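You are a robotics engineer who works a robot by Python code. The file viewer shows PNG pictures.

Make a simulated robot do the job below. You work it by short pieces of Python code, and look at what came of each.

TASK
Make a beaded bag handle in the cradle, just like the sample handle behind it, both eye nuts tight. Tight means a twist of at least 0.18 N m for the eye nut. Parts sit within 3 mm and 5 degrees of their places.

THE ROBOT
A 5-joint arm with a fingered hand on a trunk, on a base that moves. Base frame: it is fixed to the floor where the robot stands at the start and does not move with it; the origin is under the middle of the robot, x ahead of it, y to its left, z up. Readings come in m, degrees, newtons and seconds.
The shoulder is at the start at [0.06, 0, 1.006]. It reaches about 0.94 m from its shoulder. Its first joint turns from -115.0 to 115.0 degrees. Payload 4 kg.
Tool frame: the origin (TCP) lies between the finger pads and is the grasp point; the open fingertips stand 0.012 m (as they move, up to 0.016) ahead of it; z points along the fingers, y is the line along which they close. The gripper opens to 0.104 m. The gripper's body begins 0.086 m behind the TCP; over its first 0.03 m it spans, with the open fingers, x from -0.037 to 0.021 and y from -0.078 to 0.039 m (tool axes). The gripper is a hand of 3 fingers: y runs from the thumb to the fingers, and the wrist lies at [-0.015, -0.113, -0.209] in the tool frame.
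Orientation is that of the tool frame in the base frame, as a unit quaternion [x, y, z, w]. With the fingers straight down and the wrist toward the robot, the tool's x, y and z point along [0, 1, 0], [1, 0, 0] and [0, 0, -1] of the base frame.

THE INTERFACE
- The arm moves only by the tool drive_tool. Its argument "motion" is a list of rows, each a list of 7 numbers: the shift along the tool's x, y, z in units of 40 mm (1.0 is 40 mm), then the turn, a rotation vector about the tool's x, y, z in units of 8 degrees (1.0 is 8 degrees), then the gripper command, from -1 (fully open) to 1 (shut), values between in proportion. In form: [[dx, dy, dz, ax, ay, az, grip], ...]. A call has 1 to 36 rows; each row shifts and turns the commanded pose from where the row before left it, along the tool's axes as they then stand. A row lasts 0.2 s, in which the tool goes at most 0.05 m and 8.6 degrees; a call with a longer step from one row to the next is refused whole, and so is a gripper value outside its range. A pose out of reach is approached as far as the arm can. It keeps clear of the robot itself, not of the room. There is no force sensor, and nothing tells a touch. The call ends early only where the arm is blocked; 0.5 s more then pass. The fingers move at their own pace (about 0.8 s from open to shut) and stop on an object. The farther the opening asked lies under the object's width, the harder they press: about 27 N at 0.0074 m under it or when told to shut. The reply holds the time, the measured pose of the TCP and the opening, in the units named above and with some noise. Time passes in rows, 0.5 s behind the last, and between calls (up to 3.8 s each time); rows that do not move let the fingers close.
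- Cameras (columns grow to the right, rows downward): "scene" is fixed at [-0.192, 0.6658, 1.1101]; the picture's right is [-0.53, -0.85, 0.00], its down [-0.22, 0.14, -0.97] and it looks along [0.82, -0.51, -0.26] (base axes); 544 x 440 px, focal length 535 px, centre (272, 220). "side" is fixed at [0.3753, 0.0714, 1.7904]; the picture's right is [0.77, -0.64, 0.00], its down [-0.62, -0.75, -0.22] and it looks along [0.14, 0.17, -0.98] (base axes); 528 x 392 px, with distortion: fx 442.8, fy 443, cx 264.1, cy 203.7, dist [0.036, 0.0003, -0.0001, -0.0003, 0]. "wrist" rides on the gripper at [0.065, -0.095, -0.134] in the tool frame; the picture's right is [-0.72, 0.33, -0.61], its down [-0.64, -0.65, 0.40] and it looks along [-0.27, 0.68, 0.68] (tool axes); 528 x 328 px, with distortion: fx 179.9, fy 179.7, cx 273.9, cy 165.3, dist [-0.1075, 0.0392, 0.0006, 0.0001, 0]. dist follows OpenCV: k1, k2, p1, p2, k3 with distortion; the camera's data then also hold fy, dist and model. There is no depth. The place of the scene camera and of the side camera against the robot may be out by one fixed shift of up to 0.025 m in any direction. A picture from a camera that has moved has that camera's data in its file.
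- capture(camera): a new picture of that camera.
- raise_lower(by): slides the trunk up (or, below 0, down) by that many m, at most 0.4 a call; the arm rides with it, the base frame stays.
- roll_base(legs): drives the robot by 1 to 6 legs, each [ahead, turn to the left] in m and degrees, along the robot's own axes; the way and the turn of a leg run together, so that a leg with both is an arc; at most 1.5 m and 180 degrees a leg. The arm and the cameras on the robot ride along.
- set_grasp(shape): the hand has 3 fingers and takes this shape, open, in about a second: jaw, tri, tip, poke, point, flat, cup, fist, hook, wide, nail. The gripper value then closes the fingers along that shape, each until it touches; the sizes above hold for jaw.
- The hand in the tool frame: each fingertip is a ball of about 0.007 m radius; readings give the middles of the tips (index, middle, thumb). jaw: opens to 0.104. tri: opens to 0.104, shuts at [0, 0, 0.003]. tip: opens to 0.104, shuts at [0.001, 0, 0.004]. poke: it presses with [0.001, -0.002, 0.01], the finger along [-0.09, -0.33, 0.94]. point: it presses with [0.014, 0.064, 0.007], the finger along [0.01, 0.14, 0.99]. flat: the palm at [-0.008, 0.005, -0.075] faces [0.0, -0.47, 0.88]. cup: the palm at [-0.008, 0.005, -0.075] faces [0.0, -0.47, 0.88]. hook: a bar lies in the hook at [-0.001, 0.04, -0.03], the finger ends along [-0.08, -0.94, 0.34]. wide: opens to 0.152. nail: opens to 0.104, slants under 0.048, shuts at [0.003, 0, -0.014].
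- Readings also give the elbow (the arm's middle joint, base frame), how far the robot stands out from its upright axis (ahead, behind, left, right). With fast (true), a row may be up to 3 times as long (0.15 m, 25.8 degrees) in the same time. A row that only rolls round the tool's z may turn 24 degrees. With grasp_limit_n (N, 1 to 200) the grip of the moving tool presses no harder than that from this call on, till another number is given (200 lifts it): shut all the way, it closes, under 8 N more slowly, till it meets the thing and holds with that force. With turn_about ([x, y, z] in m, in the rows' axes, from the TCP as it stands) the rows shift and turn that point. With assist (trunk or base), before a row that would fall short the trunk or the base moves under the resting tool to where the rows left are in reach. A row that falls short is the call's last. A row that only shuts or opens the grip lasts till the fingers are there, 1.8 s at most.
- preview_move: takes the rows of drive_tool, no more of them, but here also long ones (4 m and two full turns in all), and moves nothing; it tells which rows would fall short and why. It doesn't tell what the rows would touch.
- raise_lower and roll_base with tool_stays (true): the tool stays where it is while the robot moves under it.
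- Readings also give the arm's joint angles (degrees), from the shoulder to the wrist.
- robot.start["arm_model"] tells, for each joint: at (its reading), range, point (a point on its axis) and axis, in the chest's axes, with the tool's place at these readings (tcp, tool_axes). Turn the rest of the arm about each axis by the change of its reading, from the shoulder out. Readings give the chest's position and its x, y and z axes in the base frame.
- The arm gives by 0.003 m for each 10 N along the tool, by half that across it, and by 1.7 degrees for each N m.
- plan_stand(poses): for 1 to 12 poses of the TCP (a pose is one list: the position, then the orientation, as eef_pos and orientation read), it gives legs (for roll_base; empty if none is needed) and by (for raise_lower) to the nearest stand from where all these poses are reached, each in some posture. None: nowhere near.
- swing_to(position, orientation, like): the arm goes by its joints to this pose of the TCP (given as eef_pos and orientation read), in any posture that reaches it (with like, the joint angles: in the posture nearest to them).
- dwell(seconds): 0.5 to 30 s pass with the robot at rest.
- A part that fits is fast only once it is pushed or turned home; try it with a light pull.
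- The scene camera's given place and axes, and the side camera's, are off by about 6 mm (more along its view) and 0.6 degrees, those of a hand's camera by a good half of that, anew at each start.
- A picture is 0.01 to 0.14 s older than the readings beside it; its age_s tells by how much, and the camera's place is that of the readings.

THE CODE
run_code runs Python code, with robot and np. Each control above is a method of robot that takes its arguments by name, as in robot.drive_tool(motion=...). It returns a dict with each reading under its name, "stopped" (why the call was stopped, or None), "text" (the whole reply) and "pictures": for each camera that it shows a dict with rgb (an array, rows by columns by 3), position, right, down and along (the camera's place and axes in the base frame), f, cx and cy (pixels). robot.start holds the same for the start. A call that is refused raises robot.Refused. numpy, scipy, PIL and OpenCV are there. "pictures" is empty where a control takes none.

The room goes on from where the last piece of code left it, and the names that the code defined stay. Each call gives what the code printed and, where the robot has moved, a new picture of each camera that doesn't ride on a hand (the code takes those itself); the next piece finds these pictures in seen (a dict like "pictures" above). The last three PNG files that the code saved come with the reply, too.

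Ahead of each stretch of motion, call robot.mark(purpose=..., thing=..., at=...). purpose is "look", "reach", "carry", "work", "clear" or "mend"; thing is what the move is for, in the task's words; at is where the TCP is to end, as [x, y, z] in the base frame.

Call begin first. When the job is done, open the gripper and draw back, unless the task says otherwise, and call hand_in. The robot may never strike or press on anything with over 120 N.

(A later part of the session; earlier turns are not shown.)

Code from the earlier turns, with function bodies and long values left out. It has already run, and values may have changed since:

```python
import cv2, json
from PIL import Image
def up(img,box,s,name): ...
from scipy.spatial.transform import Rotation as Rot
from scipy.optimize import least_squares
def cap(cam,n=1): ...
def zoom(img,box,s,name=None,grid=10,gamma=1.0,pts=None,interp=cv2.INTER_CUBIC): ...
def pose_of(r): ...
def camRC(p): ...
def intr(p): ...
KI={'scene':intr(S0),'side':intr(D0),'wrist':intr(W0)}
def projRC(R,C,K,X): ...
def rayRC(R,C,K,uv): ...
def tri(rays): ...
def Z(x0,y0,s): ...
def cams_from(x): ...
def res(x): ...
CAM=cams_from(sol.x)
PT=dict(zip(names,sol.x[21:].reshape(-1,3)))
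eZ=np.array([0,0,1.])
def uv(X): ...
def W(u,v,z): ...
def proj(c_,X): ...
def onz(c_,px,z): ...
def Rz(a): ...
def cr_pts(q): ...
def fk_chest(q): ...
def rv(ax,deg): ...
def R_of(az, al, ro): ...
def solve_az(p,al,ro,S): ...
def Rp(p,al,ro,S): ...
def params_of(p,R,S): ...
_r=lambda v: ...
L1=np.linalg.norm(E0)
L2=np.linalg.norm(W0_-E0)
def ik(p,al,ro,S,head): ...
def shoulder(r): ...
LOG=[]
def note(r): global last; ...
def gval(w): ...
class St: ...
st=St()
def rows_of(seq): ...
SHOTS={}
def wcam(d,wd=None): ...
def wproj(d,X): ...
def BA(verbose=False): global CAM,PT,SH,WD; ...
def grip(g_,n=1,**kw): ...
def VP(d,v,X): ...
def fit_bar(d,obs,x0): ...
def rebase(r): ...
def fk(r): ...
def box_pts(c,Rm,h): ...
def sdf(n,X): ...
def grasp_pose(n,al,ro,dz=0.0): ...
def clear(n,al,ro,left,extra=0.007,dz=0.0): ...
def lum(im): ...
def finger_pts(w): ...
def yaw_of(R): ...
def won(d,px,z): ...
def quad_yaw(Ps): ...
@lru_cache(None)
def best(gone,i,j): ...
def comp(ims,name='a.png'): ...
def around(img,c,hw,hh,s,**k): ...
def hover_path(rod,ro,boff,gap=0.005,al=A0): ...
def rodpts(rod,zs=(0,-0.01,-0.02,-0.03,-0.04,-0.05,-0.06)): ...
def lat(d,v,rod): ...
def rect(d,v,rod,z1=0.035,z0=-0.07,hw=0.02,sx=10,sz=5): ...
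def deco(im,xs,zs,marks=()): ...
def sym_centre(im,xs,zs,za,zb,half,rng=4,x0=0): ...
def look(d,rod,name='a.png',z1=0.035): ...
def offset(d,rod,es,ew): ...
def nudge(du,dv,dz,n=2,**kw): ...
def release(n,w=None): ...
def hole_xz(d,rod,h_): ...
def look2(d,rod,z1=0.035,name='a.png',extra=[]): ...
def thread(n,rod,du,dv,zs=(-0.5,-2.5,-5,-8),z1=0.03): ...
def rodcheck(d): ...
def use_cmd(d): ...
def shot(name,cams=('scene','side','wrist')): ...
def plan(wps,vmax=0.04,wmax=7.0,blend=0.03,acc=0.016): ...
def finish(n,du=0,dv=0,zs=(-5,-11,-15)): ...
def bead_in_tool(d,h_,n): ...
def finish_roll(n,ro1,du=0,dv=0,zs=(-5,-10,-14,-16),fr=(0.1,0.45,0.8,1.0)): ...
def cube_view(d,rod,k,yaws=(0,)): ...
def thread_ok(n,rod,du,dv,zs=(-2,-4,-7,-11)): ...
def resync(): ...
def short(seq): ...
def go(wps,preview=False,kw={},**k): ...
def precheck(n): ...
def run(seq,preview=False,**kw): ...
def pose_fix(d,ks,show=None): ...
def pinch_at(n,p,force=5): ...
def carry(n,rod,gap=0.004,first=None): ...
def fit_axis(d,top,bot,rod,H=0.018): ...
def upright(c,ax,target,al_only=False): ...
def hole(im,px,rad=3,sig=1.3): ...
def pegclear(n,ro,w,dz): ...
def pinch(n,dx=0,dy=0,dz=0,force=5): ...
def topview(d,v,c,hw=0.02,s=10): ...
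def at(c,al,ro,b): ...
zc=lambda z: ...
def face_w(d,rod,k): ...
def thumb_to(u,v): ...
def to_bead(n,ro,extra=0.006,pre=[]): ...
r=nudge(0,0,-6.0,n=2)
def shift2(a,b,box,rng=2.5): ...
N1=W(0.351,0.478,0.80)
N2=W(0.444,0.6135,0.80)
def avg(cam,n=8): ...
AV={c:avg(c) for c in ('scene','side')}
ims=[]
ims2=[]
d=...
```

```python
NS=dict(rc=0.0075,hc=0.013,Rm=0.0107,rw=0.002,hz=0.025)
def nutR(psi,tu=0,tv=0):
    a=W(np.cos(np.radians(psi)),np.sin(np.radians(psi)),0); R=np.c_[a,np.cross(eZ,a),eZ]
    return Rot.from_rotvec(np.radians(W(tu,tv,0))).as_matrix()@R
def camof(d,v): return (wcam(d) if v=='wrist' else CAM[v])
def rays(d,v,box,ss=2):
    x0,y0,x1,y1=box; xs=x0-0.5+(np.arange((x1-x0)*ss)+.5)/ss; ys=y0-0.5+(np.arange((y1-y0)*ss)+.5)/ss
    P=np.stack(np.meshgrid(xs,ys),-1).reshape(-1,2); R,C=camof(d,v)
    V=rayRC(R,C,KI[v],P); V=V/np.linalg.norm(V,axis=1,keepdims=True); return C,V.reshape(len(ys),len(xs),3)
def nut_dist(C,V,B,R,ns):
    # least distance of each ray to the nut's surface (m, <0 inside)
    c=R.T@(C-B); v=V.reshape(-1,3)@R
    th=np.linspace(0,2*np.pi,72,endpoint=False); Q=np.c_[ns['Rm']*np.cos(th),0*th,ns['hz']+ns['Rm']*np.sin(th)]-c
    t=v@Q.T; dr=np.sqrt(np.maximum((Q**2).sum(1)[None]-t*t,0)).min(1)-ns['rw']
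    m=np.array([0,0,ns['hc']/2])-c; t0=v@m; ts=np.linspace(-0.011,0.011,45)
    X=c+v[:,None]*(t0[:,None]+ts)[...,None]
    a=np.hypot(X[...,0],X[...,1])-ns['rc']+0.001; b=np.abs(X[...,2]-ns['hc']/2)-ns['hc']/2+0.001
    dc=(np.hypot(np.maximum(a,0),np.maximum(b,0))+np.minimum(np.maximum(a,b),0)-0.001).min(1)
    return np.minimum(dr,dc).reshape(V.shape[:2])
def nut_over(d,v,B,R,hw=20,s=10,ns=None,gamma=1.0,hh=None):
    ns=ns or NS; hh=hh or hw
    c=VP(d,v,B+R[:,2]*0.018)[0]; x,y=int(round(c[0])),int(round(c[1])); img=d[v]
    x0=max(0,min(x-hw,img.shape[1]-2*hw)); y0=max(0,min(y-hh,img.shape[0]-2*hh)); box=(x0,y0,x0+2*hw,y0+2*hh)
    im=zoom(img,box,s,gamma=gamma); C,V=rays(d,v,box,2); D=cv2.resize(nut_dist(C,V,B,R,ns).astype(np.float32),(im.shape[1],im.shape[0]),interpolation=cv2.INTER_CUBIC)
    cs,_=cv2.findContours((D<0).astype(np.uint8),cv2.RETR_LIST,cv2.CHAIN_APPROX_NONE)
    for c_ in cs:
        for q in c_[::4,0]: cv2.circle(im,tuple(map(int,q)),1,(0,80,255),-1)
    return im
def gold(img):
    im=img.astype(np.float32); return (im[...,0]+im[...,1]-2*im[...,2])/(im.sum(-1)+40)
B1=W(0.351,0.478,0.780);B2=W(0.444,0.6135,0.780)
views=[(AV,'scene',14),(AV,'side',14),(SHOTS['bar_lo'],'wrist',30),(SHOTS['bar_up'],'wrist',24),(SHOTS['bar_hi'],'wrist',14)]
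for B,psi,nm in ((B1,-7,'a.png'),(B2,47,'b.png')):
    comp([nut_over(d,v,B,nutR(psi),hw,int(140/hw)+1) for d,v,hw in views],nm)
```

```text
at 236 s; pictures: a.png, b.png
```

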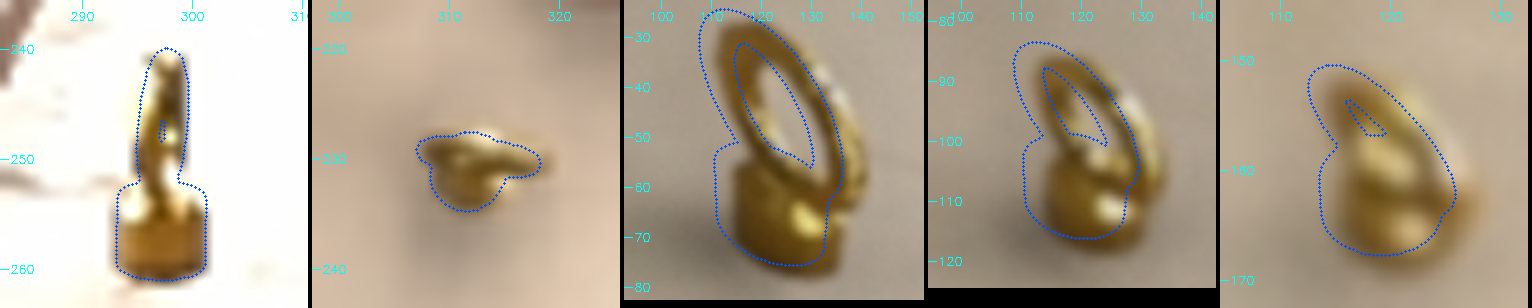

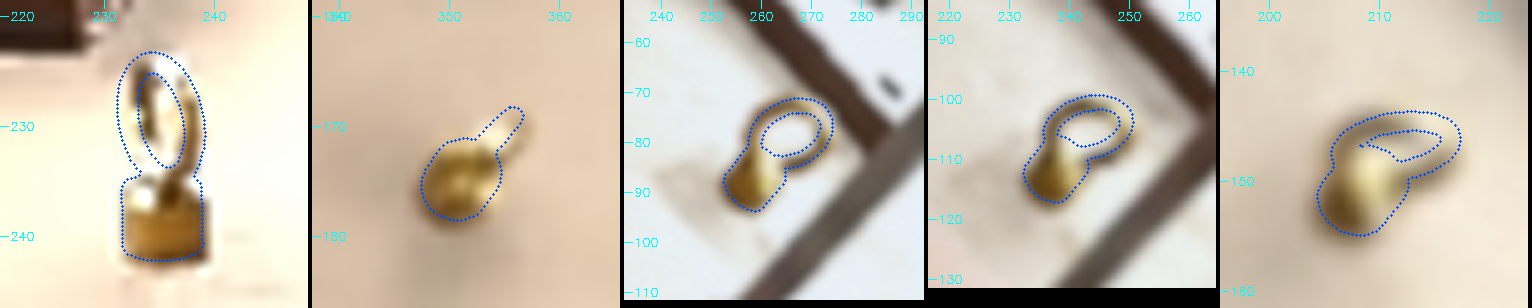

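```python
from scipy.ndimage import gaussian_filter
def prep(d,v,B,hw,hh=None):
    hh=hh or hw; c=VP(d,v,B+eZ*0.018)[0]; x,y=int(round(c[0])),int(round(c[1])); img=d[v]
    x0=max(0,min(x-hw,img.shape[1]-2*hw)); y0=max(0,min(y-hh,img.shape[0]-2*hh)); box=(x0,y0,x0+2*hw,y0+2*hh)
    C,V=rays(d,v,box,1); im=img[box[1]:box[3],box[0]:box[2]].astype(np.float32)
    pix=np.linalg.norm(V[hh,hw]-V[hh,hw+1])*0.5+np.linalg.norm(V[hh,hw]-V[hh+1,hw])*0.5
    return dict(C=C,V=V,im=im,pix=pix*np.linalg.norm(B-C),sig={'wrist':1.2,'side':0.7,'scene':0.4}[v])
def sil_res(P,B,R,ns,near=None):
    D=nut_dist(P['C'],P['V'],B,R,ns); m=gaussian_filter(np.clip(0.5-D/P['pix'],0,1),P['sig'])
    y=(P['im'][...,0]+P['im'][...,1])/2-P['im'][...,2]; w=P['w']
    A=np.c_[m[w],np.ones(w.sum())]; co=np.linalg.lstsq(A,y[w],rcond=None)[0]
    return (A@co-y[w])/y[w].std()
def setw(P,B,R,ns): P['w']=nut_dist(P['C'],P['V'],B,R,ns)<max(0.004,3*P['pix']); return P
# shape: close wrist views with a free shift each
vs=[('bar_lo',B1+W(.002,.002,0),-7,32),('bar_up',B1+W(.002,.002,0),-7,26),('bar_lo',B2,47,18),('bar_up',B2,47,16)]
Ps=[setw(prep(SHOTS[n],'wrist',B,hw),B,nutR(psi),NS) for n,B,psi,hw in vs]
def f_(x):
    ns=dict(rc=x[0],hc=x[1],Rm=x[2],rw=x[3],hz=x[4])
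    return np.concatenate([sil_res(P,vs[i][1]+W(x[7+2*i],x[8+2*i],0),nutR(x[5+i//2]),ns) for i,P in enumerate(Ps)])
s=least_squares(f_,np.r_[list(NS.values()),-7,47,[0]*8],x_scale=[.001]*5+[5]*2+[.001]*8,diff_step=None,max_nfev=25)
print(np.round(s.x[:5]*1000,2),s.x[5:7],np.round(s.x[7:]*1000,1),np.mean(s.fun**2))
ns=dict(zip(NS,s.x[:5]))
comp([nut_over(SHOTS[n],'wrist',B+W(s.x[7+2*i],s.x[8+2*i],0),nutR(s.x[5+i//2]),hw,int(170/hw),ns) for i,(n,B,psi,hw) in enumerate(vs)],'a.png')
```

```text
[ 7.07 12.39 10.91  1.93 24.51] [-5.74768593 36.11426402] [ 0.5 -0.6  1.7 -0.7  0.2 -1.5  1.8 -2.4] 0.1464215434725328
at 236 s; pictures: a.png
```

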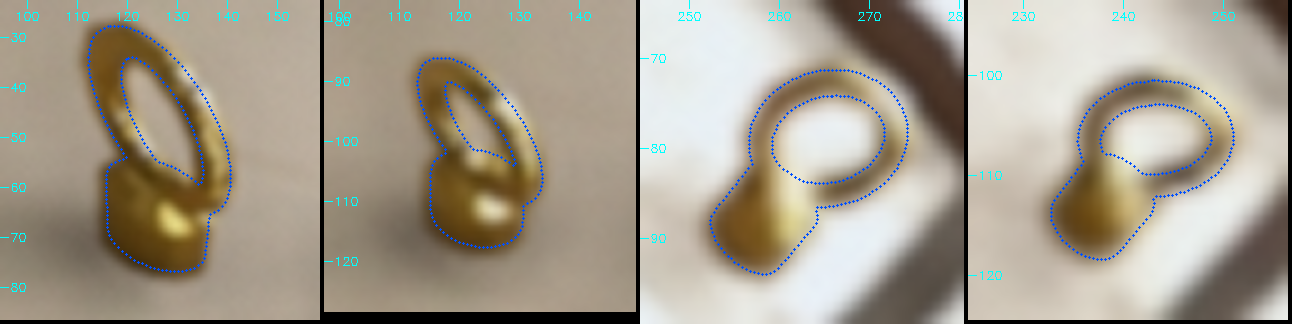

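```python
NS=dict(rc=0.007,hc=0.0124,Rm=0.011,rw=0.002,hz=0.0245)
def fit_nut(views,B,psi,free=(0,1,3),wts=None,show=None,it=2):
    x0=np.array([0,0,0,psi,0,0.]); sc=np.array([.001,.001,.001,5,3,3]); free=list(free); wts=wts or [1]*len(views)
    def un(y): x=x0.copy(); x[free]=x0[free]+y*sc[free]; return x
    for k in range(it):
        Bk=B+W(*x0[:3]); Ps=[setw(prep(d,v,Bk,hw),Bk,nutR(*x0[3:]),NS) for d,v,hw in views]
        def f_(y):
            x=un(y-1); return np.concatenate([w*sil_res(P,B+W(*x[:3]),nutR(*x[3:]),NS) for P,w in zip(Ps,wts)])
        s=least_squares(f_,np.ones(len(free)),diff_step=0.02,max_nfev=15); x0=un(s.x-1)
    Bf=B+W(*x0[:3]); print('nut',np.round(uv(Bf),4),'yaw,tilt',np.round(x0[3:],1),'mse',round(np.mean(s.fun**2),3))
    if show: comp([nut_over(d,v,Bf,nutR(*x0[3:]),hw,max(3,int(150/hw))) for d,v,hw in views],show)
    return Bf,x0[3:]
for B,psi,nm in ((B1+W(.001,0,0),-6,'a.png'),(B2+W(0.001,-0.001,0),42,'b.png')):
    fit_nut([(AV,'side',12)],B,psi)
    fit_nut([(AV,'side',12),(AV,'scene',14)],B,psi)
    for n in ('grip_pinkD','pre_pinkD','grip_bcube2','beads_done'):
        print(n,end=' '); fit_nut([(SHOTS[n],'wrist',16)],B,psi)
    fit_nut([(AV,'side',12),(AV,'scene',14),(SHOTS['grip_pinkD'],'wrist',16),(SHOTS['grip_bcube2'],'wrist',16),(SHOTS['beads_done'],'wrist',14)],B,psi,show=nm)
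```

```text
nut [0.3542 0.4786 0.78  ] yaw,tilt [-5.8  0.   0. ] mse 0.055
nut [0.3535 0.4789 0.78  ] yaw,tilt [-3.1  0.   0. ] mse 0.168
grip_pinkD nut [0.3841 0.4873 0.78  ] yaw,tilt [-22.6   0.    0. ] mse 0.843
pre_pinkD nut [0.3249 0.4744 0.78  ] yaw,tilt [-26.7   0.    0. ] mse 0.701
grip_bcube2 nut [0.3567 0.4812 0.78  ] yaw,tilt [-4.3  0.   0. ] mse 0.15
beads_done numpy/_core/_methods.py:222: RuntimeWarning: Degrees of freedom <= 0 for slice
  ret = _var(a, axis=axis, dtype=dtype, out=out, ddof=ddof,
numpy/_core/_methods.py:180: RuntimeWarning: invalid value encountered in divide
  arrmean = um.true_divide(arrmean, div, out=arrmean,
numpy/_core/_methods.py:214: RuntimeWarning: invalid value encountered in divide
  ret = ret.dtype.type(ret / rcount)
numpy/_core/fromnumeric.py:3860: RuntimeWarning: Mean of empty slice.
  return _methods._mean(a, axis=axis, dtype=dtype,
numpy/_core/_methods.py:144: RuntimeWarning: invalid value encountered in scalar divide
  ret = ret.dtype.type(ret / rcount)
nut [0.352 0.478 0.78 ] yaw,tilt [-6.  0.  0.] mse nan
nut [0.3539 0.4796 0.78  ] yaw,tilt [-4.8  0.   0. ] mse 0.447
nut [0.4449 0.6131 0.78  ] yaw,tilt [53.6  0.   0. ] mse 0.151
nut [0.4442 0.6131 0.78  ] yaw,tilt [35.2  0.   0. ] mse 0.455
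grip_pinkD nut [0.4914 0.6285 0.78  ] yaw,tilt [59.5  0.   0. ] mse 0.882
pre_pinkD nut [0.4506 0.6178 0.78  ] yaw,tilt [48.8  0.   0. ] mse 0.907
grip_bcube2 nut [0.4757 0.6343 0.78  ] yaw,tilt [126.   0.   0.] mse 0.871
beads_done nut [0.4432 0.612  0.78  ] yaw,tilt [32.  0.  0.] mse 0.104
nut [0.4435 0.6125 0.78  ] yaw,tilt [31.9  0.   0. ] mse 0.588
at 236 s; pictures: a.png, b.png
```

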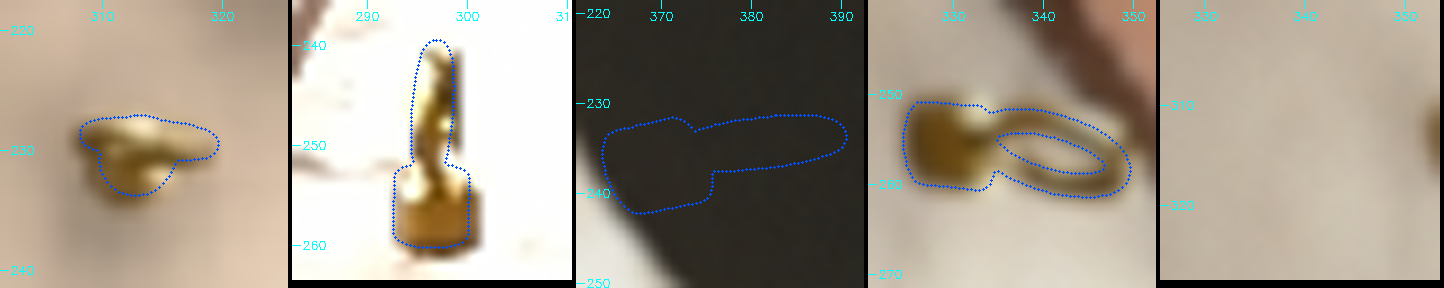

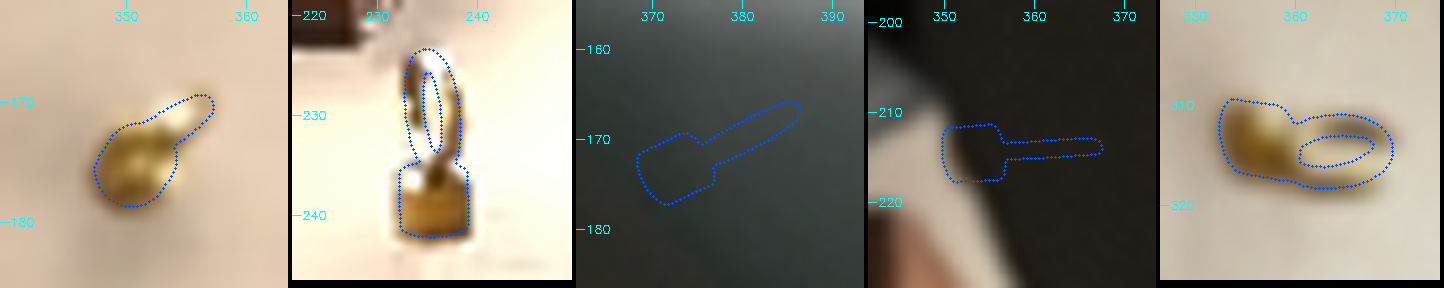

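```python
T=np.array([(l['opening'],*np.array(l['fingertips'])[[0,2]].ravel()) for l in LOG if l.get('shape')=='tip'])
for lo,hi in((0.010,0.016),(0.016,0.02),(0.02,0.026),(0.026,0.032),(0.032,0.045)):
    m=(T[:,0]>=lo)&(T[:,0]<hi)
    if m.any(): print(lo,hi,m.sum(),np.round(T[m].mean(0)*1000,1))
B1=W(0.3535,0.4785,0.780); B2=W(0.444,0.6125,0.780)
bR=np.array([0.0002,0.0012,0.004])
def fdir(R): y=uv(R[:,1]); return np.degrees(np.arctan2(y[1],y[0]))
def ro_for(c,want,ro0,al=0,b=None):
    b=bR if b is None else b; ro=ro0
    for i in range(6):
        R=Rp(at(c,al,ro,b),al,ro,st.S); ro+=((fdir(R)-want+180)%360-180)
    return ro
for B,psi in((B1,-5.5),(B2,36)):
    c=B+eZ*NS['hz']
    for want,r0 in((psi,40),(psi+180,-140)):
        ro=ro_for(c,want,r0); p=at(c,0,ro,bR); print(round(want),round(ro,1),np.round(uv(p),4),ik(p,0,ro,st.S,-40.3))
for rod in 'LR':
    for ro in(-168,-90,0,90,168):
        c=PT[rod+'t']+eZ*0.02; p=at(c,0,ro,bR); print(rod,ro,round(fdir(Rp(p,0,ro,st.S))),ik(p,0,ro,st.S,-40.3))
c=B1+eZ*NS['hz']; ro1=ro_for(c,174.5,-130); pG=at(c,0,ro1,bR); RG=Rp(pG,0,ro1,st.S)
wps=[(st.p+eZ*0.05,st.al,st.ro,st.g,0.015),(pG-RG[:,2]*0.06+eZ*0.02,0,ro1,gval(0.037),0.04),(pG-RG[:,2]*0.008,0,ro1,gval(0.037))]
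seq=plan(wps); print(len(seq),short(seq))
for s_ in seq: print(np.round(uv(s_[0]),3),round(s_[1]),round(s_[2]),ik(s_[0],s_[1],s_[2],st.S,-40.3))
```

```text
0.01 0.016 44 [ 13.    0.7  13.2   4.3   0.4 -14.8   3. ]
0.016 0.02 21 [ 18.4   0.2  15.8   4.4   0.4 -16.3   3. ]
0.02 0.026 15 [ 23.3   0.2  18.6   4.2   0.2 -19.8   3.1]
0.026 0.032 19 [ 28.3   0.1  21.1   3.9   0.  -22.4   2.8]
0.032 0.045 6 [ 37.7   0.4  26.8   4.2   0.5 -27.7   2.6]
-6 52.6 [0.3549 0.4782 0.8084] [-46.6  62.4  83.8  33.7  52.6]
174 -119.0 [0.3521 0.4788 0.8084] [ -55.    60.8   87.7   31.4 -119. ]
36 14.4 [0.4453 0.6132 0.8084] None
216 -161.5 [0.4427 0.6118 0.8084] [ -54.    85.    34.7   60.4 -161.5]
L -168 -92 [ -99.6   46.2   79.3   54.5 -168. ]
L -90 -169 [-100.9   54.5   63.6   61.9  -90. ]
L 0 97 [-96.1  59.4  54.3  66.3   0. ]
L 90 5 [-94.1  49.   74.1  56.9  90. ]
L 168 -69 [-98.2  45.3  81.1  53.7 168. ]
R -168 -103 [ -88.1   45.3   80.9   53.8 -168. ]
R -90 180 [-89.4  53.5  65.6  60.9 -90. ]
R 0 85 [-84.5  58.1  56.7  65.2   0. ]
R 90 -7 [-82.5  48.   75.8  56.1  90. ]
R 168 -81 [-86.6  44.4  82.6  53.  168. ]
27 None
[0.056 0.665 0.968] 37 5 [-84.1  39.5 102.6   1.    5. ]
[0.056 0.665 0.994] 37 5 [-84.1  36.3 102.6   4.1   5. ]
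[0.066 0.658 1.001] 35 0 [-83.3  35.1 102.5   6.9  -0. ]
[0.079 0.649 0.995] 34 -6 [-82.4  35.4 102.5   8.4  -6. ]
[0.091 0.64  0.989] 32 -12 [-81.5  35.7 102.4   9.9 -11.9]
[0.104 0.632 0.983] 30 -18 [-80.5  36.2 102.3  11.3 -17.8]
[0.116 0.623 0.976] 28 -24 [-79.6  36.6 102.2  12.7 -23.7]
[0.129 0.614 0.97 ] 27 -30 [-78.6  37.1 102.2  14.1 -29.7]
[0.141 0.605 0.964] 25 -36 [-77.6  37.7 102.   15.4 -35.6]
[0.154 0.597 0.958] 23 -42 [-76.5  38.3 101.9  16.6 -41.5]
[0.166 0.588 0.952] 21 -47 [-75.4  39.  101.8  17.9 -47.5]
[0.178 0.579 0.945] 20 -53 [-74.3  39.6 101.7  19.1 -53.4]
[0.191 0.57  0.939] 18 -59 [-73.1  40.4 101.5  20.3 -59.3]
[0.203 0.562 0.933] 16 -65 [-71.9  41.1 101.3  21.5 -65.2]
[0.216 0.553 0.927] 14 -71 [-70.7  41.9 101.   22.8 -71.2]
[0.228 0.544 0.92 ] 13 -77 [-69.3  42.8 100.7  24.  -77.1]
[0.241 0.535 0.914] 11 -83 [-68.   43.6 100.4  25.2 -83. ]
[0.253 0.527 0.908] 9 -89 [-66.5  44.5 100.   26.5 -88.9]
[0.265 0.518 0.902] 7 -95 [-65.1  45.5  99.4  27.9 -94.9]
[0.278 0.509 0.896] 5 -101 [ -63.5   46.5   98.8   29.3 -100.8]
[0.29  0.5   0.889] 4 -107 [ -61.9   47.5   98.1   30.7 -106.7]
[0.303 0.492 0.883] 2 -113 [ -60.3   48.5   97.3   32.3 -112.6]
[0.318 0.484 0.868] 0 -118 [ -58.3   51.    95.5   33.1 -117.8]
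[0.334 0.481 0.84 ] 0 -119 [ -56.6   55.5   92.2   32.3 -119. ]
[0.343 0.48  0.823] 0 -119 [ -55.8   58.3   90.    31.7 -119. ]
[0.346 0.479 0.816] 0 -119 [ -55.5   59.4   89.1   31.5 -119. ]
[0.347 0.479 0.815] 0 -119 [ -55.4   59.7   88.9   31.5 -119. ]
at 236 s; pictures: scene, side
```

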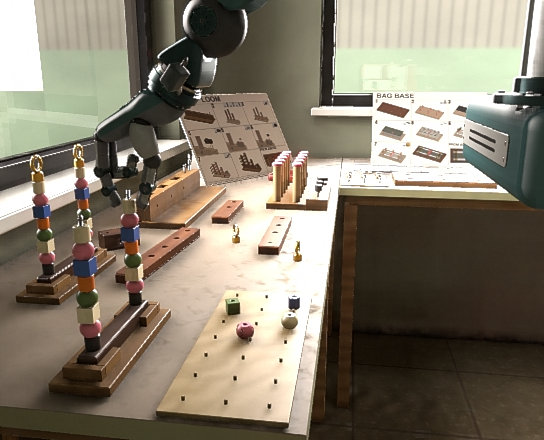

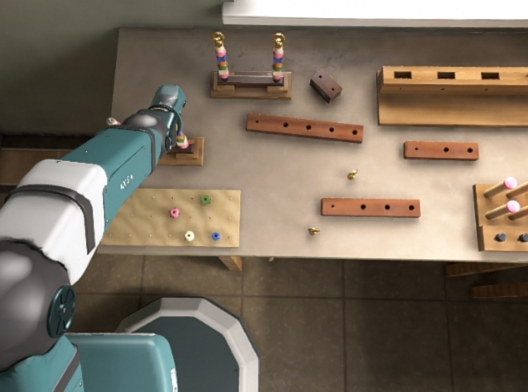

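```python
robot.mark(purpose='clear',thing='cream bead',at=list(map(float,st.p+eZ*0.05)))
wps=[(st.p+eZ*0.052,st.al,st.ro,st.g,0.015),(W(0.16,0.595,0.995),23,-42,gval(0.037),0.05),(pG-RG[:,2]*0.06+eZ*0.02,0,ro1,gval(0.037),0.04),(pG-RG[:,2]*0.008,0,ro1,gval(0.037))]
seq=plan(wps,wmax=7.6); print(len(seq),short(seq))
robot.mark(purpose='reach',thing='eye nut',at=list(map(float,pG)))
r=run(seq)
d=shot('pre_n1')
def tips_px(d,v):
    p,R=d['cmd']; return [VP(d,v,p+R@np.array(t))[0] for t in np.array(d['r']['fingertips'])[[0,2]]]
Bf,a=fit_nut([(d,'wrist',28)],B1,-5.5)
comp([nut_over(d,'wrist',B1,nutR(-5.5),44,6,gamma=0.7),nut_over(d,'scene',B1,nutR(-5.5),33,8,gamma=0.8),nut_over(d,'side',B1,nutR(-5.5),33,8)],'a.png')
Image.fromarray(cv2.resize(d['wrist'].astype(np.uint8),None,fx=2,fy=2,interpolation=cv2.INTER_CUBIC)).save('b.png')
print(tips_px(d,'wrist'),tips_px(d,'scene'))
```

```text
26 None
t 241.7 uvz [0.3471 0.4781 0.8146] open 0.0364 q [-55.6, 59.7, 0.0, 88.6, 0.0, 31.9, -118.9] stop None
  err mm [-0.1 -1.2 -0.2] deg [-0.2   0.12 -0.13] rows 26 tips [[0.0006, 0.0249, 0.0036], [-0.0083, -0.0039, -0.0466], [0.0005, -0.0259, 0.0024]]
nut [0.3539 0.478  0.78  ] yaw,tilt [-5.3  0.   0. ] mse 0.391
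[array([272.40260889, 183.57906044]), array([254.49069971, 224.37971434])] [array([294.82017093, 254.77432158]), array([299.10419576, 231.70580769])]
at 242 s; pictures: scene, side, a.png, b.png
```

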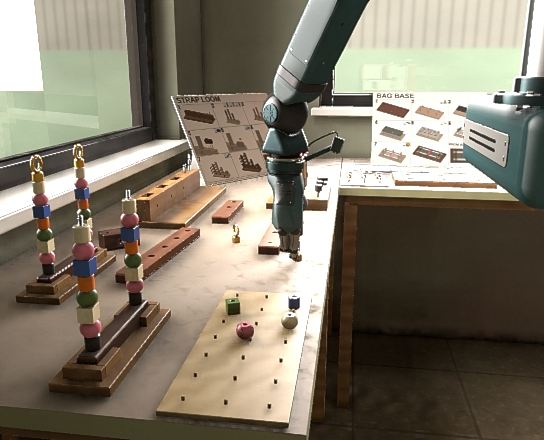

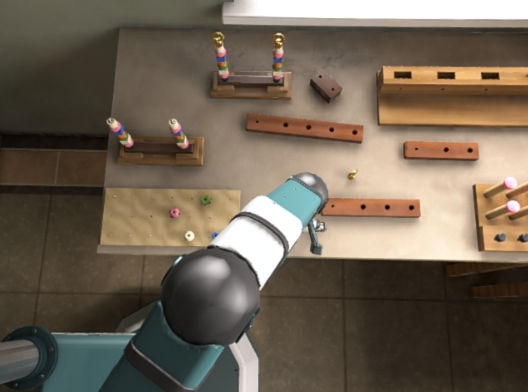

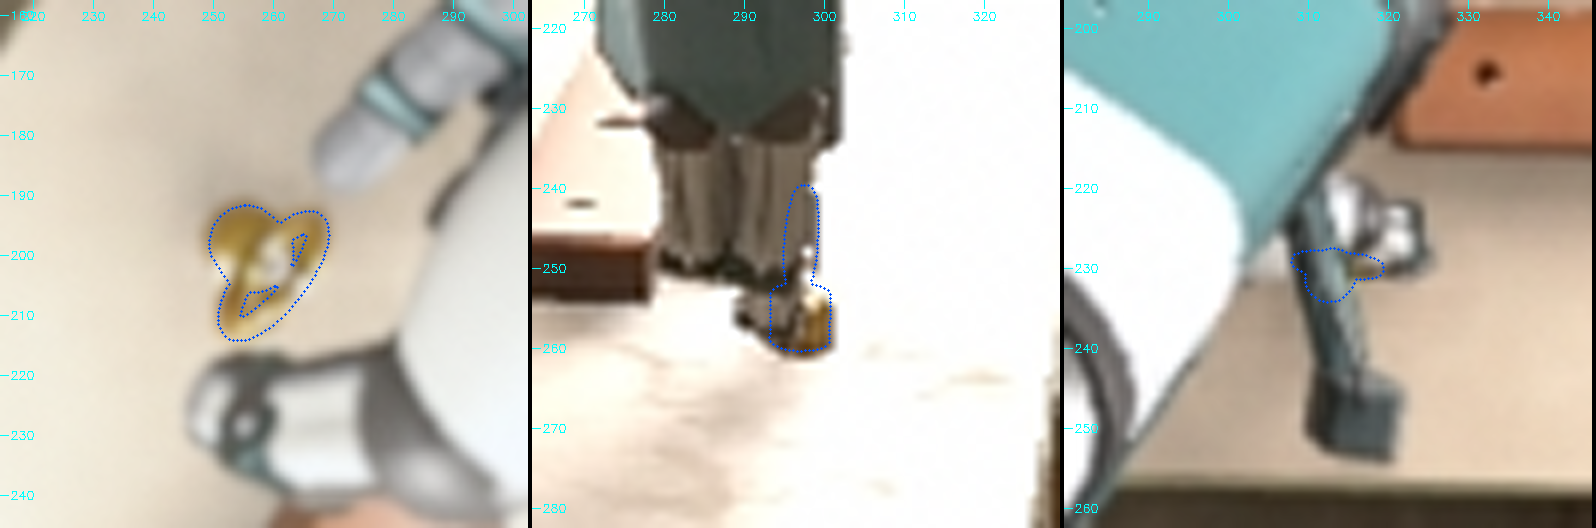

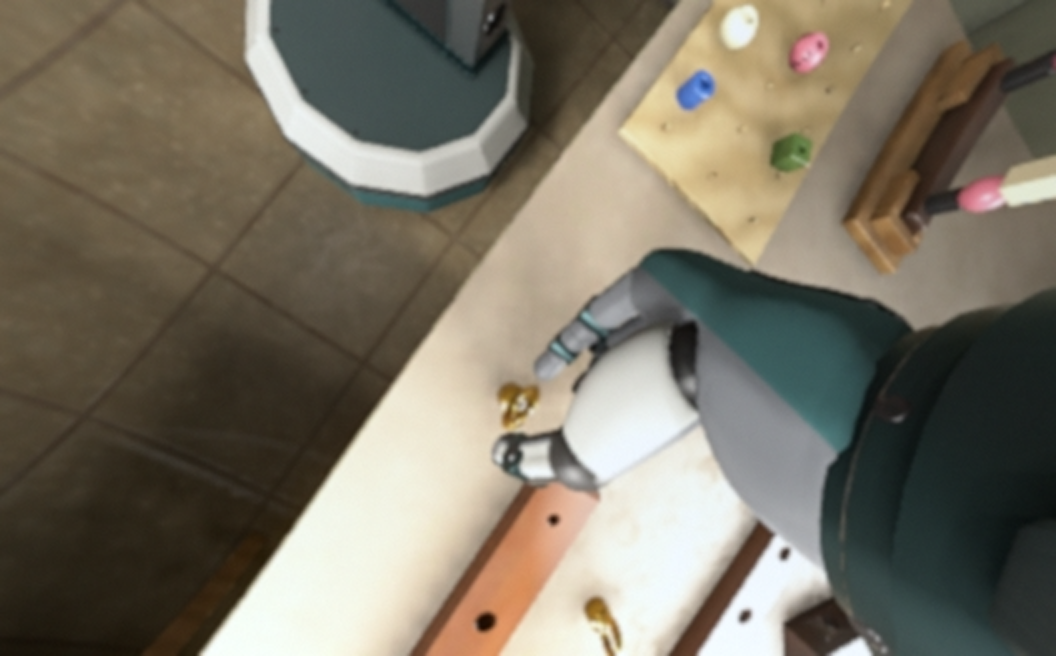

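```python
def shot_avg(name,n=5):
    d=shot(name)
    for c_ in('wrist','scene'):
        d[c_]=(d[c_].astype(np.float32)+n*avg(c_,n))/(n+1)
    return d
B1=W(0.3539,0.4781,0.780)
c=B1+eZ*NS['hz']; bR=np.array([0.0003,0.0006,0.0036]); pG=at(c,0,ro1,bR)
r=go([(pG,0,ro1,st.g)],acc=0.006)
d=shot_avg('pre2_n1')
Bf,a=fit_nut([(d,'wrist',28)],B1,-5.5)
def tipdraw(im,d,v,B,hw,s):
    c=VP(d,v,B+eZ*0.018)[0]; x0=int(round(c[0]))-hw; y0=int(round(c[1]))-hw; p,R=d['cmd']; C=camof(d,v)[1]
    for t,rad in zip(np.array(d['r']['fingertips'])[[0,2]],(0.0058,0.007)):
        X=p+R@t; q=VP(d,v,X)[0]; rr=KI[v][0]*rad/np.linalg.norm(X-C)
        cv2.circle(im,(int((q[0]-x0+.5)*s),int((q[1]-y0+.5)*s)),int(rr*s),(255,0,0),1)
    return im
comp([tipdraw(nut_over(d,'wrist',B1,nutR(-5.5),36,9),d,'wrist',B1,36,9),tipdraw(nut_over(d,'scene',B1,nutR(-5.5),27,12,gamma=0.8),d,'scene',B1,27,12)],'a.png')
print('ring centre in tool',np.round(st.R.T@(Bf+eZ*NS['hz']-st.p)*1000,1))
```

```text
t 242.8 uvz [0.3512 0.4791 0.8071] open 0.0364 q [-55.1, 61.0, 0.0, 87.5, 0.0, 31.8, -119.0] stop None
  err mm [-1.1  0.5 -0.6] deg [-0.17  0.18 -0.06] rows 4 tips [[0.0006, 0.0249, 0.0036], [-0.0083, -0.0039, -0.0466], [0.0005, -0.0259, 0.0024]]
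nut [0.3543 0.4783 0.78  ] yaw,tilt [-7.9  0.   0. ] mse 0.283
ring centre in tool [0.  0.3 3.8]
at 243 s; pictures: scene, side, a.png
```

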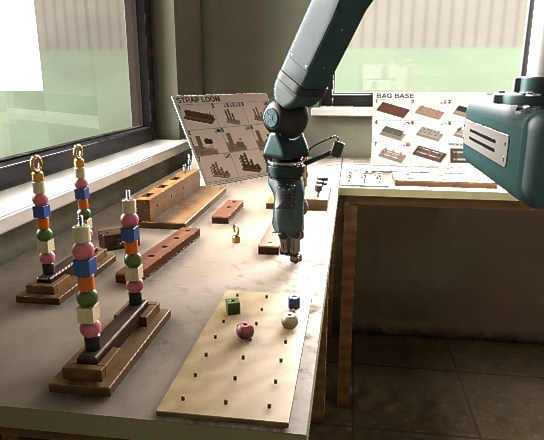

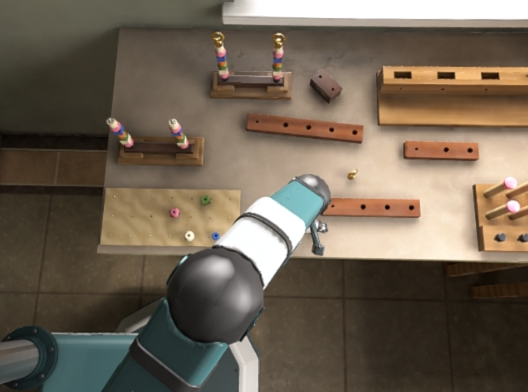

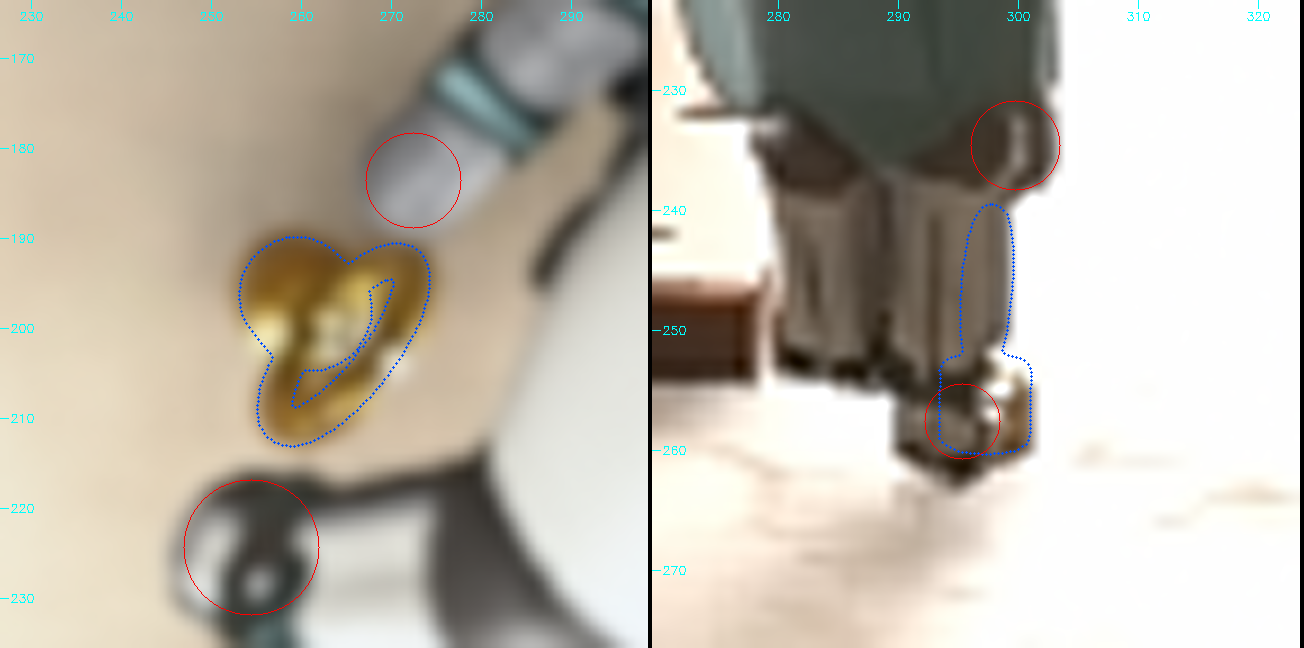

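```python
r=grip(1,grasp_limit_n=6)
d=shot_avg('grip_n1')
Bf,a=fit_nut([(d,'wrist',28)],B1,-6.5,free=(0,1,3,4,5))
comp([tipdraw(nut_over(d,'wrist',B1,nutR(-5.5),36,9),d,'wrist',B1,36,9),nut_over(d,'wrist',Bf,nutR(*a),36,9),tipdraw(nut_over(d,'scene',B1,nutR(-5.5),20,12,gamma=0.8),d,'scene',B1,20,12)],'a.png')
```

```text
t 243.9 uvz [0.3513 0.4792 0.8073] open 0.0214 q [-55.1, 61.0, 0.0, 87.5, 0.0, 31.8, -119.0] stop None
  err mm [-1.   0.6 -0.4] tips [[-0.0002, 0.0161, 0.0045], [-0.0076, -0.0034, -0.0502], [0.0004, -0.0193, 0.0037]]
nut [0.3559 0.4769 0.78  ] yaw,tilt [-29.1  -0.7  -5.8] mse 0.321
at 244 s; pictures: scene, side, a.png
```

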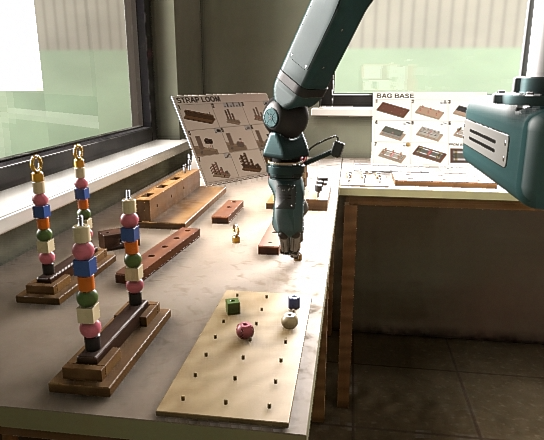

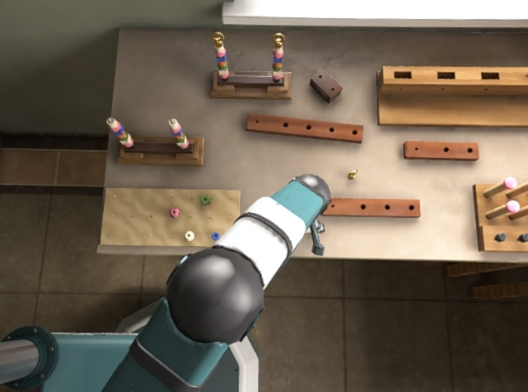

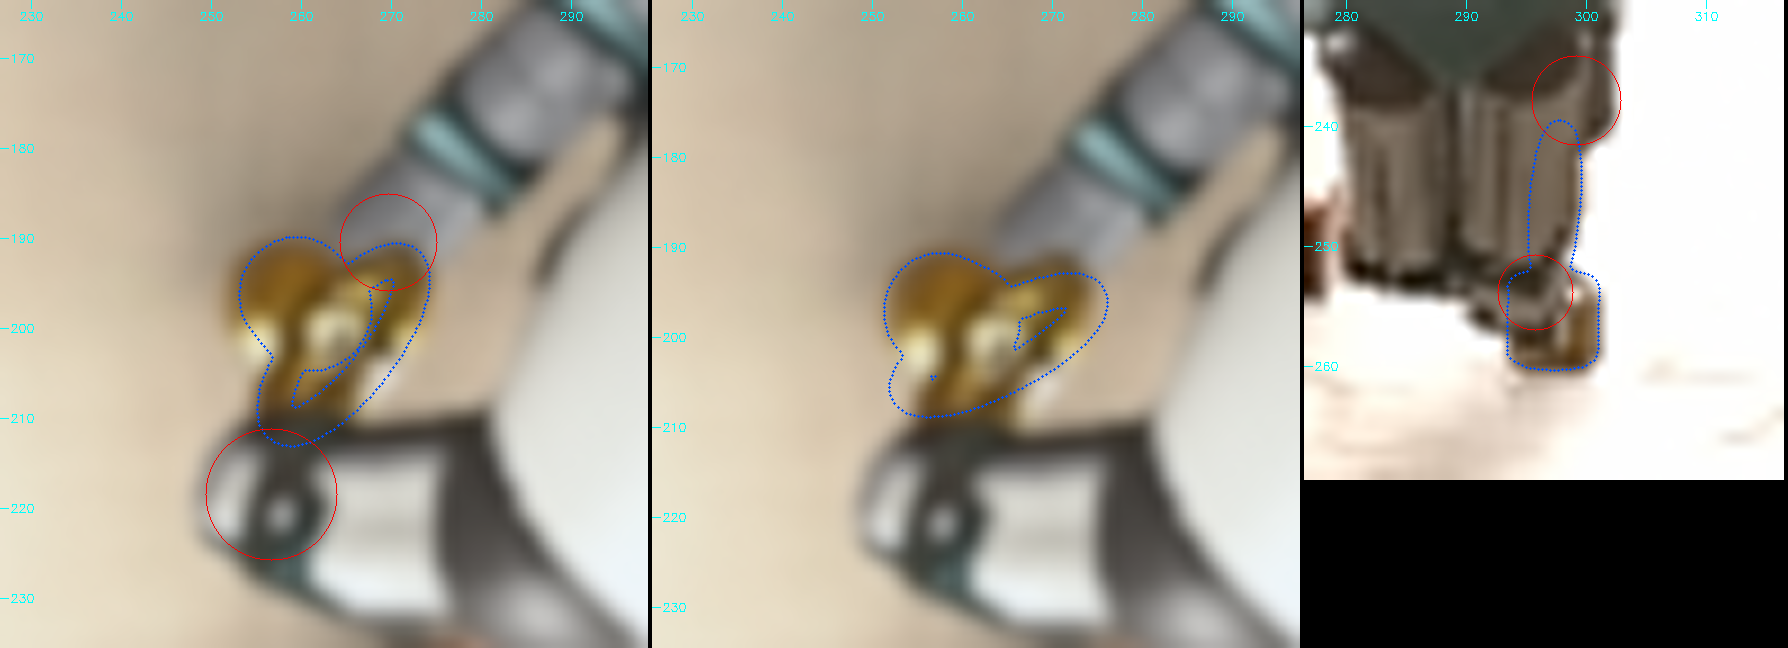

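```python
robot.mark(purpose='carry',thing='eye nut',at=list(map(float,PT['Lt']+eZ*0.03)))
r=go([(st.p+eZ*0.03,0,st.ro,1)],acc=0.006)
d=shot_avg('up_n1')
Bn=B1+eZ*0.03
comp([tipdraw(nut_over(d,'wrist',Bn,nutR(-5.5),30,10),d,'wrist',Bn,30,10),tipdraw(nut_over(d,'scene',Bn,nutR(-5.5),20,15,gamma=0.8),d,'scene',Bn,20,15)],'a.png')
comp([around(SHOTS[n]['wrist'],(263,200),22,22,12) for n in('pre2_n1','grip_n1','up_n1')],'b.png')
```

```text
t 245.4 uvz [0.3515 0.4786 0.8375] open 0.021 q [-55.1, 56.9, 0.0, 89.4, 0.0, 33.8, -119.0] stop None
  err mm [-0.7  0.  -0.2] deg [-0.17  0.18 -0.06] rows 6 tips [[-0.0002, 0.0161, 0.0045], [-0.0076, -0.0016, -0.0576], [0.0004, -0.0193, 0.0037]]
at 245 s; pictures: scene, side, a.png, b.png
```

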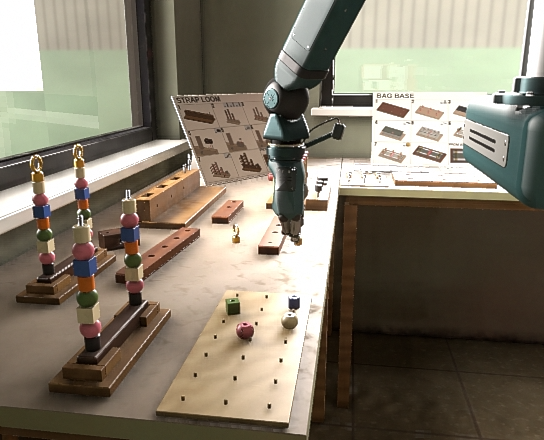

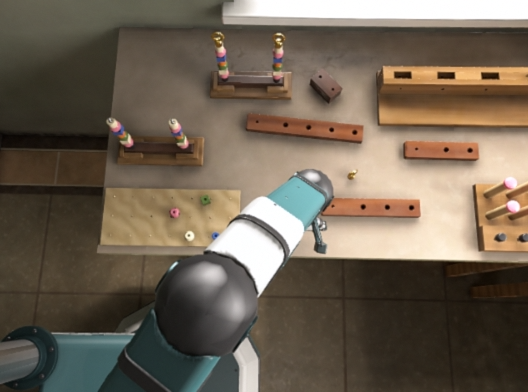

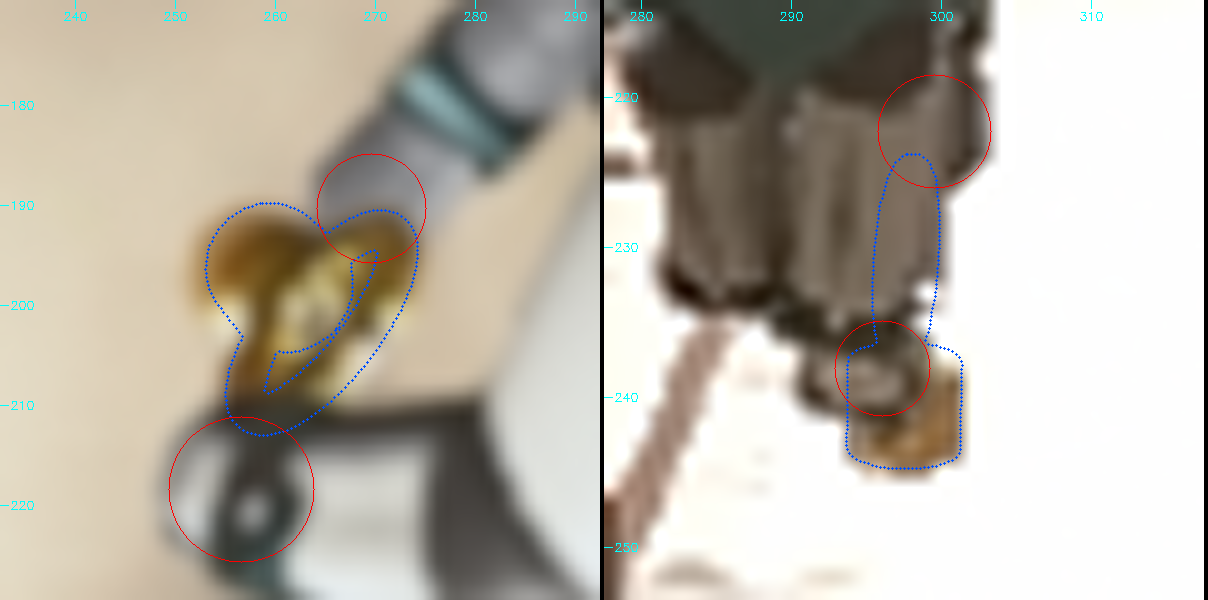

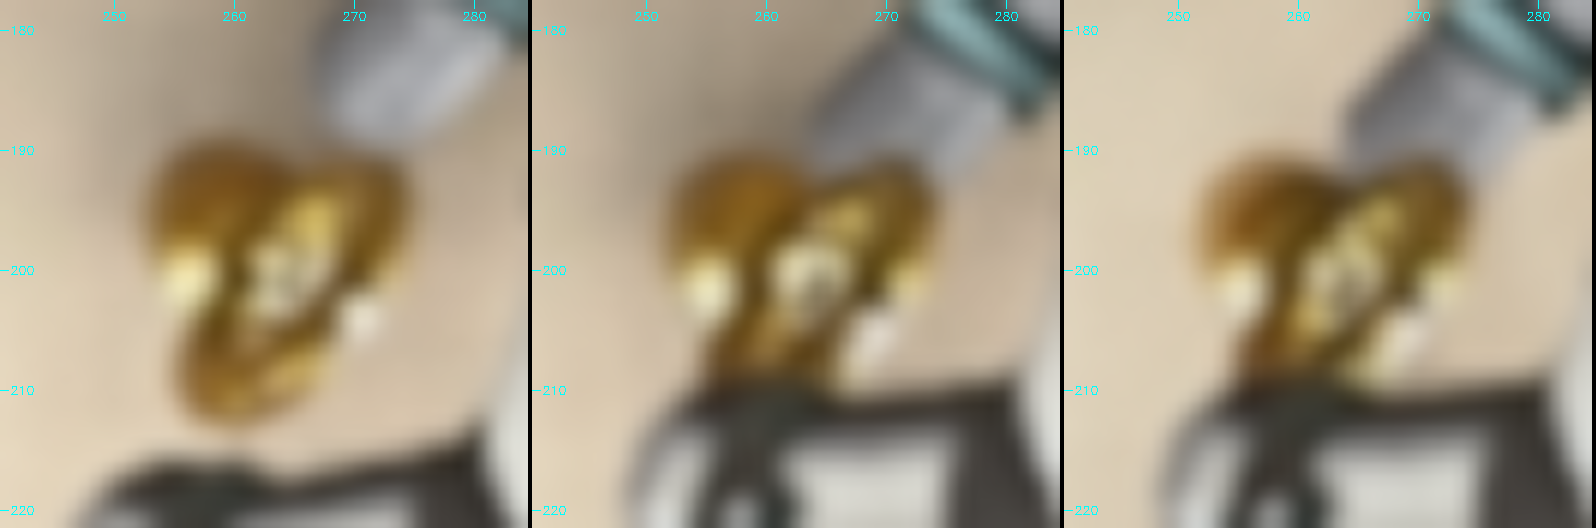

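```python
bB=st.R.T@(Bn+W(0.0008,-0.0003,0)-st.p); print(bB*1000)
psi_rel=-5.5-fdir(st.R)
tgt=PT['Lt']+eZ*0.005; pH=at(tgt,0,-168,bB)
wps=[(W(0.20,0.53,0.99),0,-138,1,0.08),(pH+eZ*0.025,0,-168,1,0.03),(pH,0,-168,1)]
r=go(wps,vmax=0.04,acc=0.011)
d=shot_avg('hov_n1')
def nut_now(d):
    p,R=d['cmd']; return p+R@bB, fdir(R)+psi_rel
def rod_dots(im,d,v,B,hw,s,rod,hh=None):
    hh=hh or hw
    c=VP(d,v,B+eZ*0.018)[0]; x0=int(round(c[0]))-hw; y0=int(round(c[1]))-hh
    ax=PT[rod+'t']-PT[rod+'b']; ax/=np.linalg.norm(ax)
    for z in (0,0.011,0.029,0.045,0.062):
        q=VP(d,v,PT[rod+'t']-ax*z)[0]; cv2.circle(im,(int((q[0]-x0+.5)*s),int((q[1]-y0+.5)*s)),3,(0,255,0),-1)
    return im
Bn,ps=nut_now(d)
comp([rod_dots(nut_over(d,'wrist',Bn,nutR(ps),40,8,gamma=0.7),d,'wrist',Bn,40,8,'L'),rod_dots(nut_over(d,'scene',Bn,nutR(ps),30,7,gamma=0.7,hh=46),d,'scene',Bn,30,7,'L',46)],'a.png')
Image.fromarray(cv2.resize(d['wrist'].astype(np.uint8),None,fx=2,fy=2,interpolation=cv2.INTER_CUBIC)).save('b.png')
```

```text
[ 0.52349339 14.68573769 23.66295204]
t 249.8 uvz [-0.0682  0.6684  1.0003] open 0.0187 q [-99.8, 45.4, 0.0, 79.0, 0.0, 55.7, -168.2] stop None
  err mm [1.1 3.  0.3] deg [-0.02  0.11  0.15] rows 20 tips [[-0.0002, 0.0161, 0.0045], [-0.0092, -0.0018, -0.0589], [0.0004, -0.0193, 0.0037]]
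at 250 s; pictures: scene, side, a.png, b.png
```

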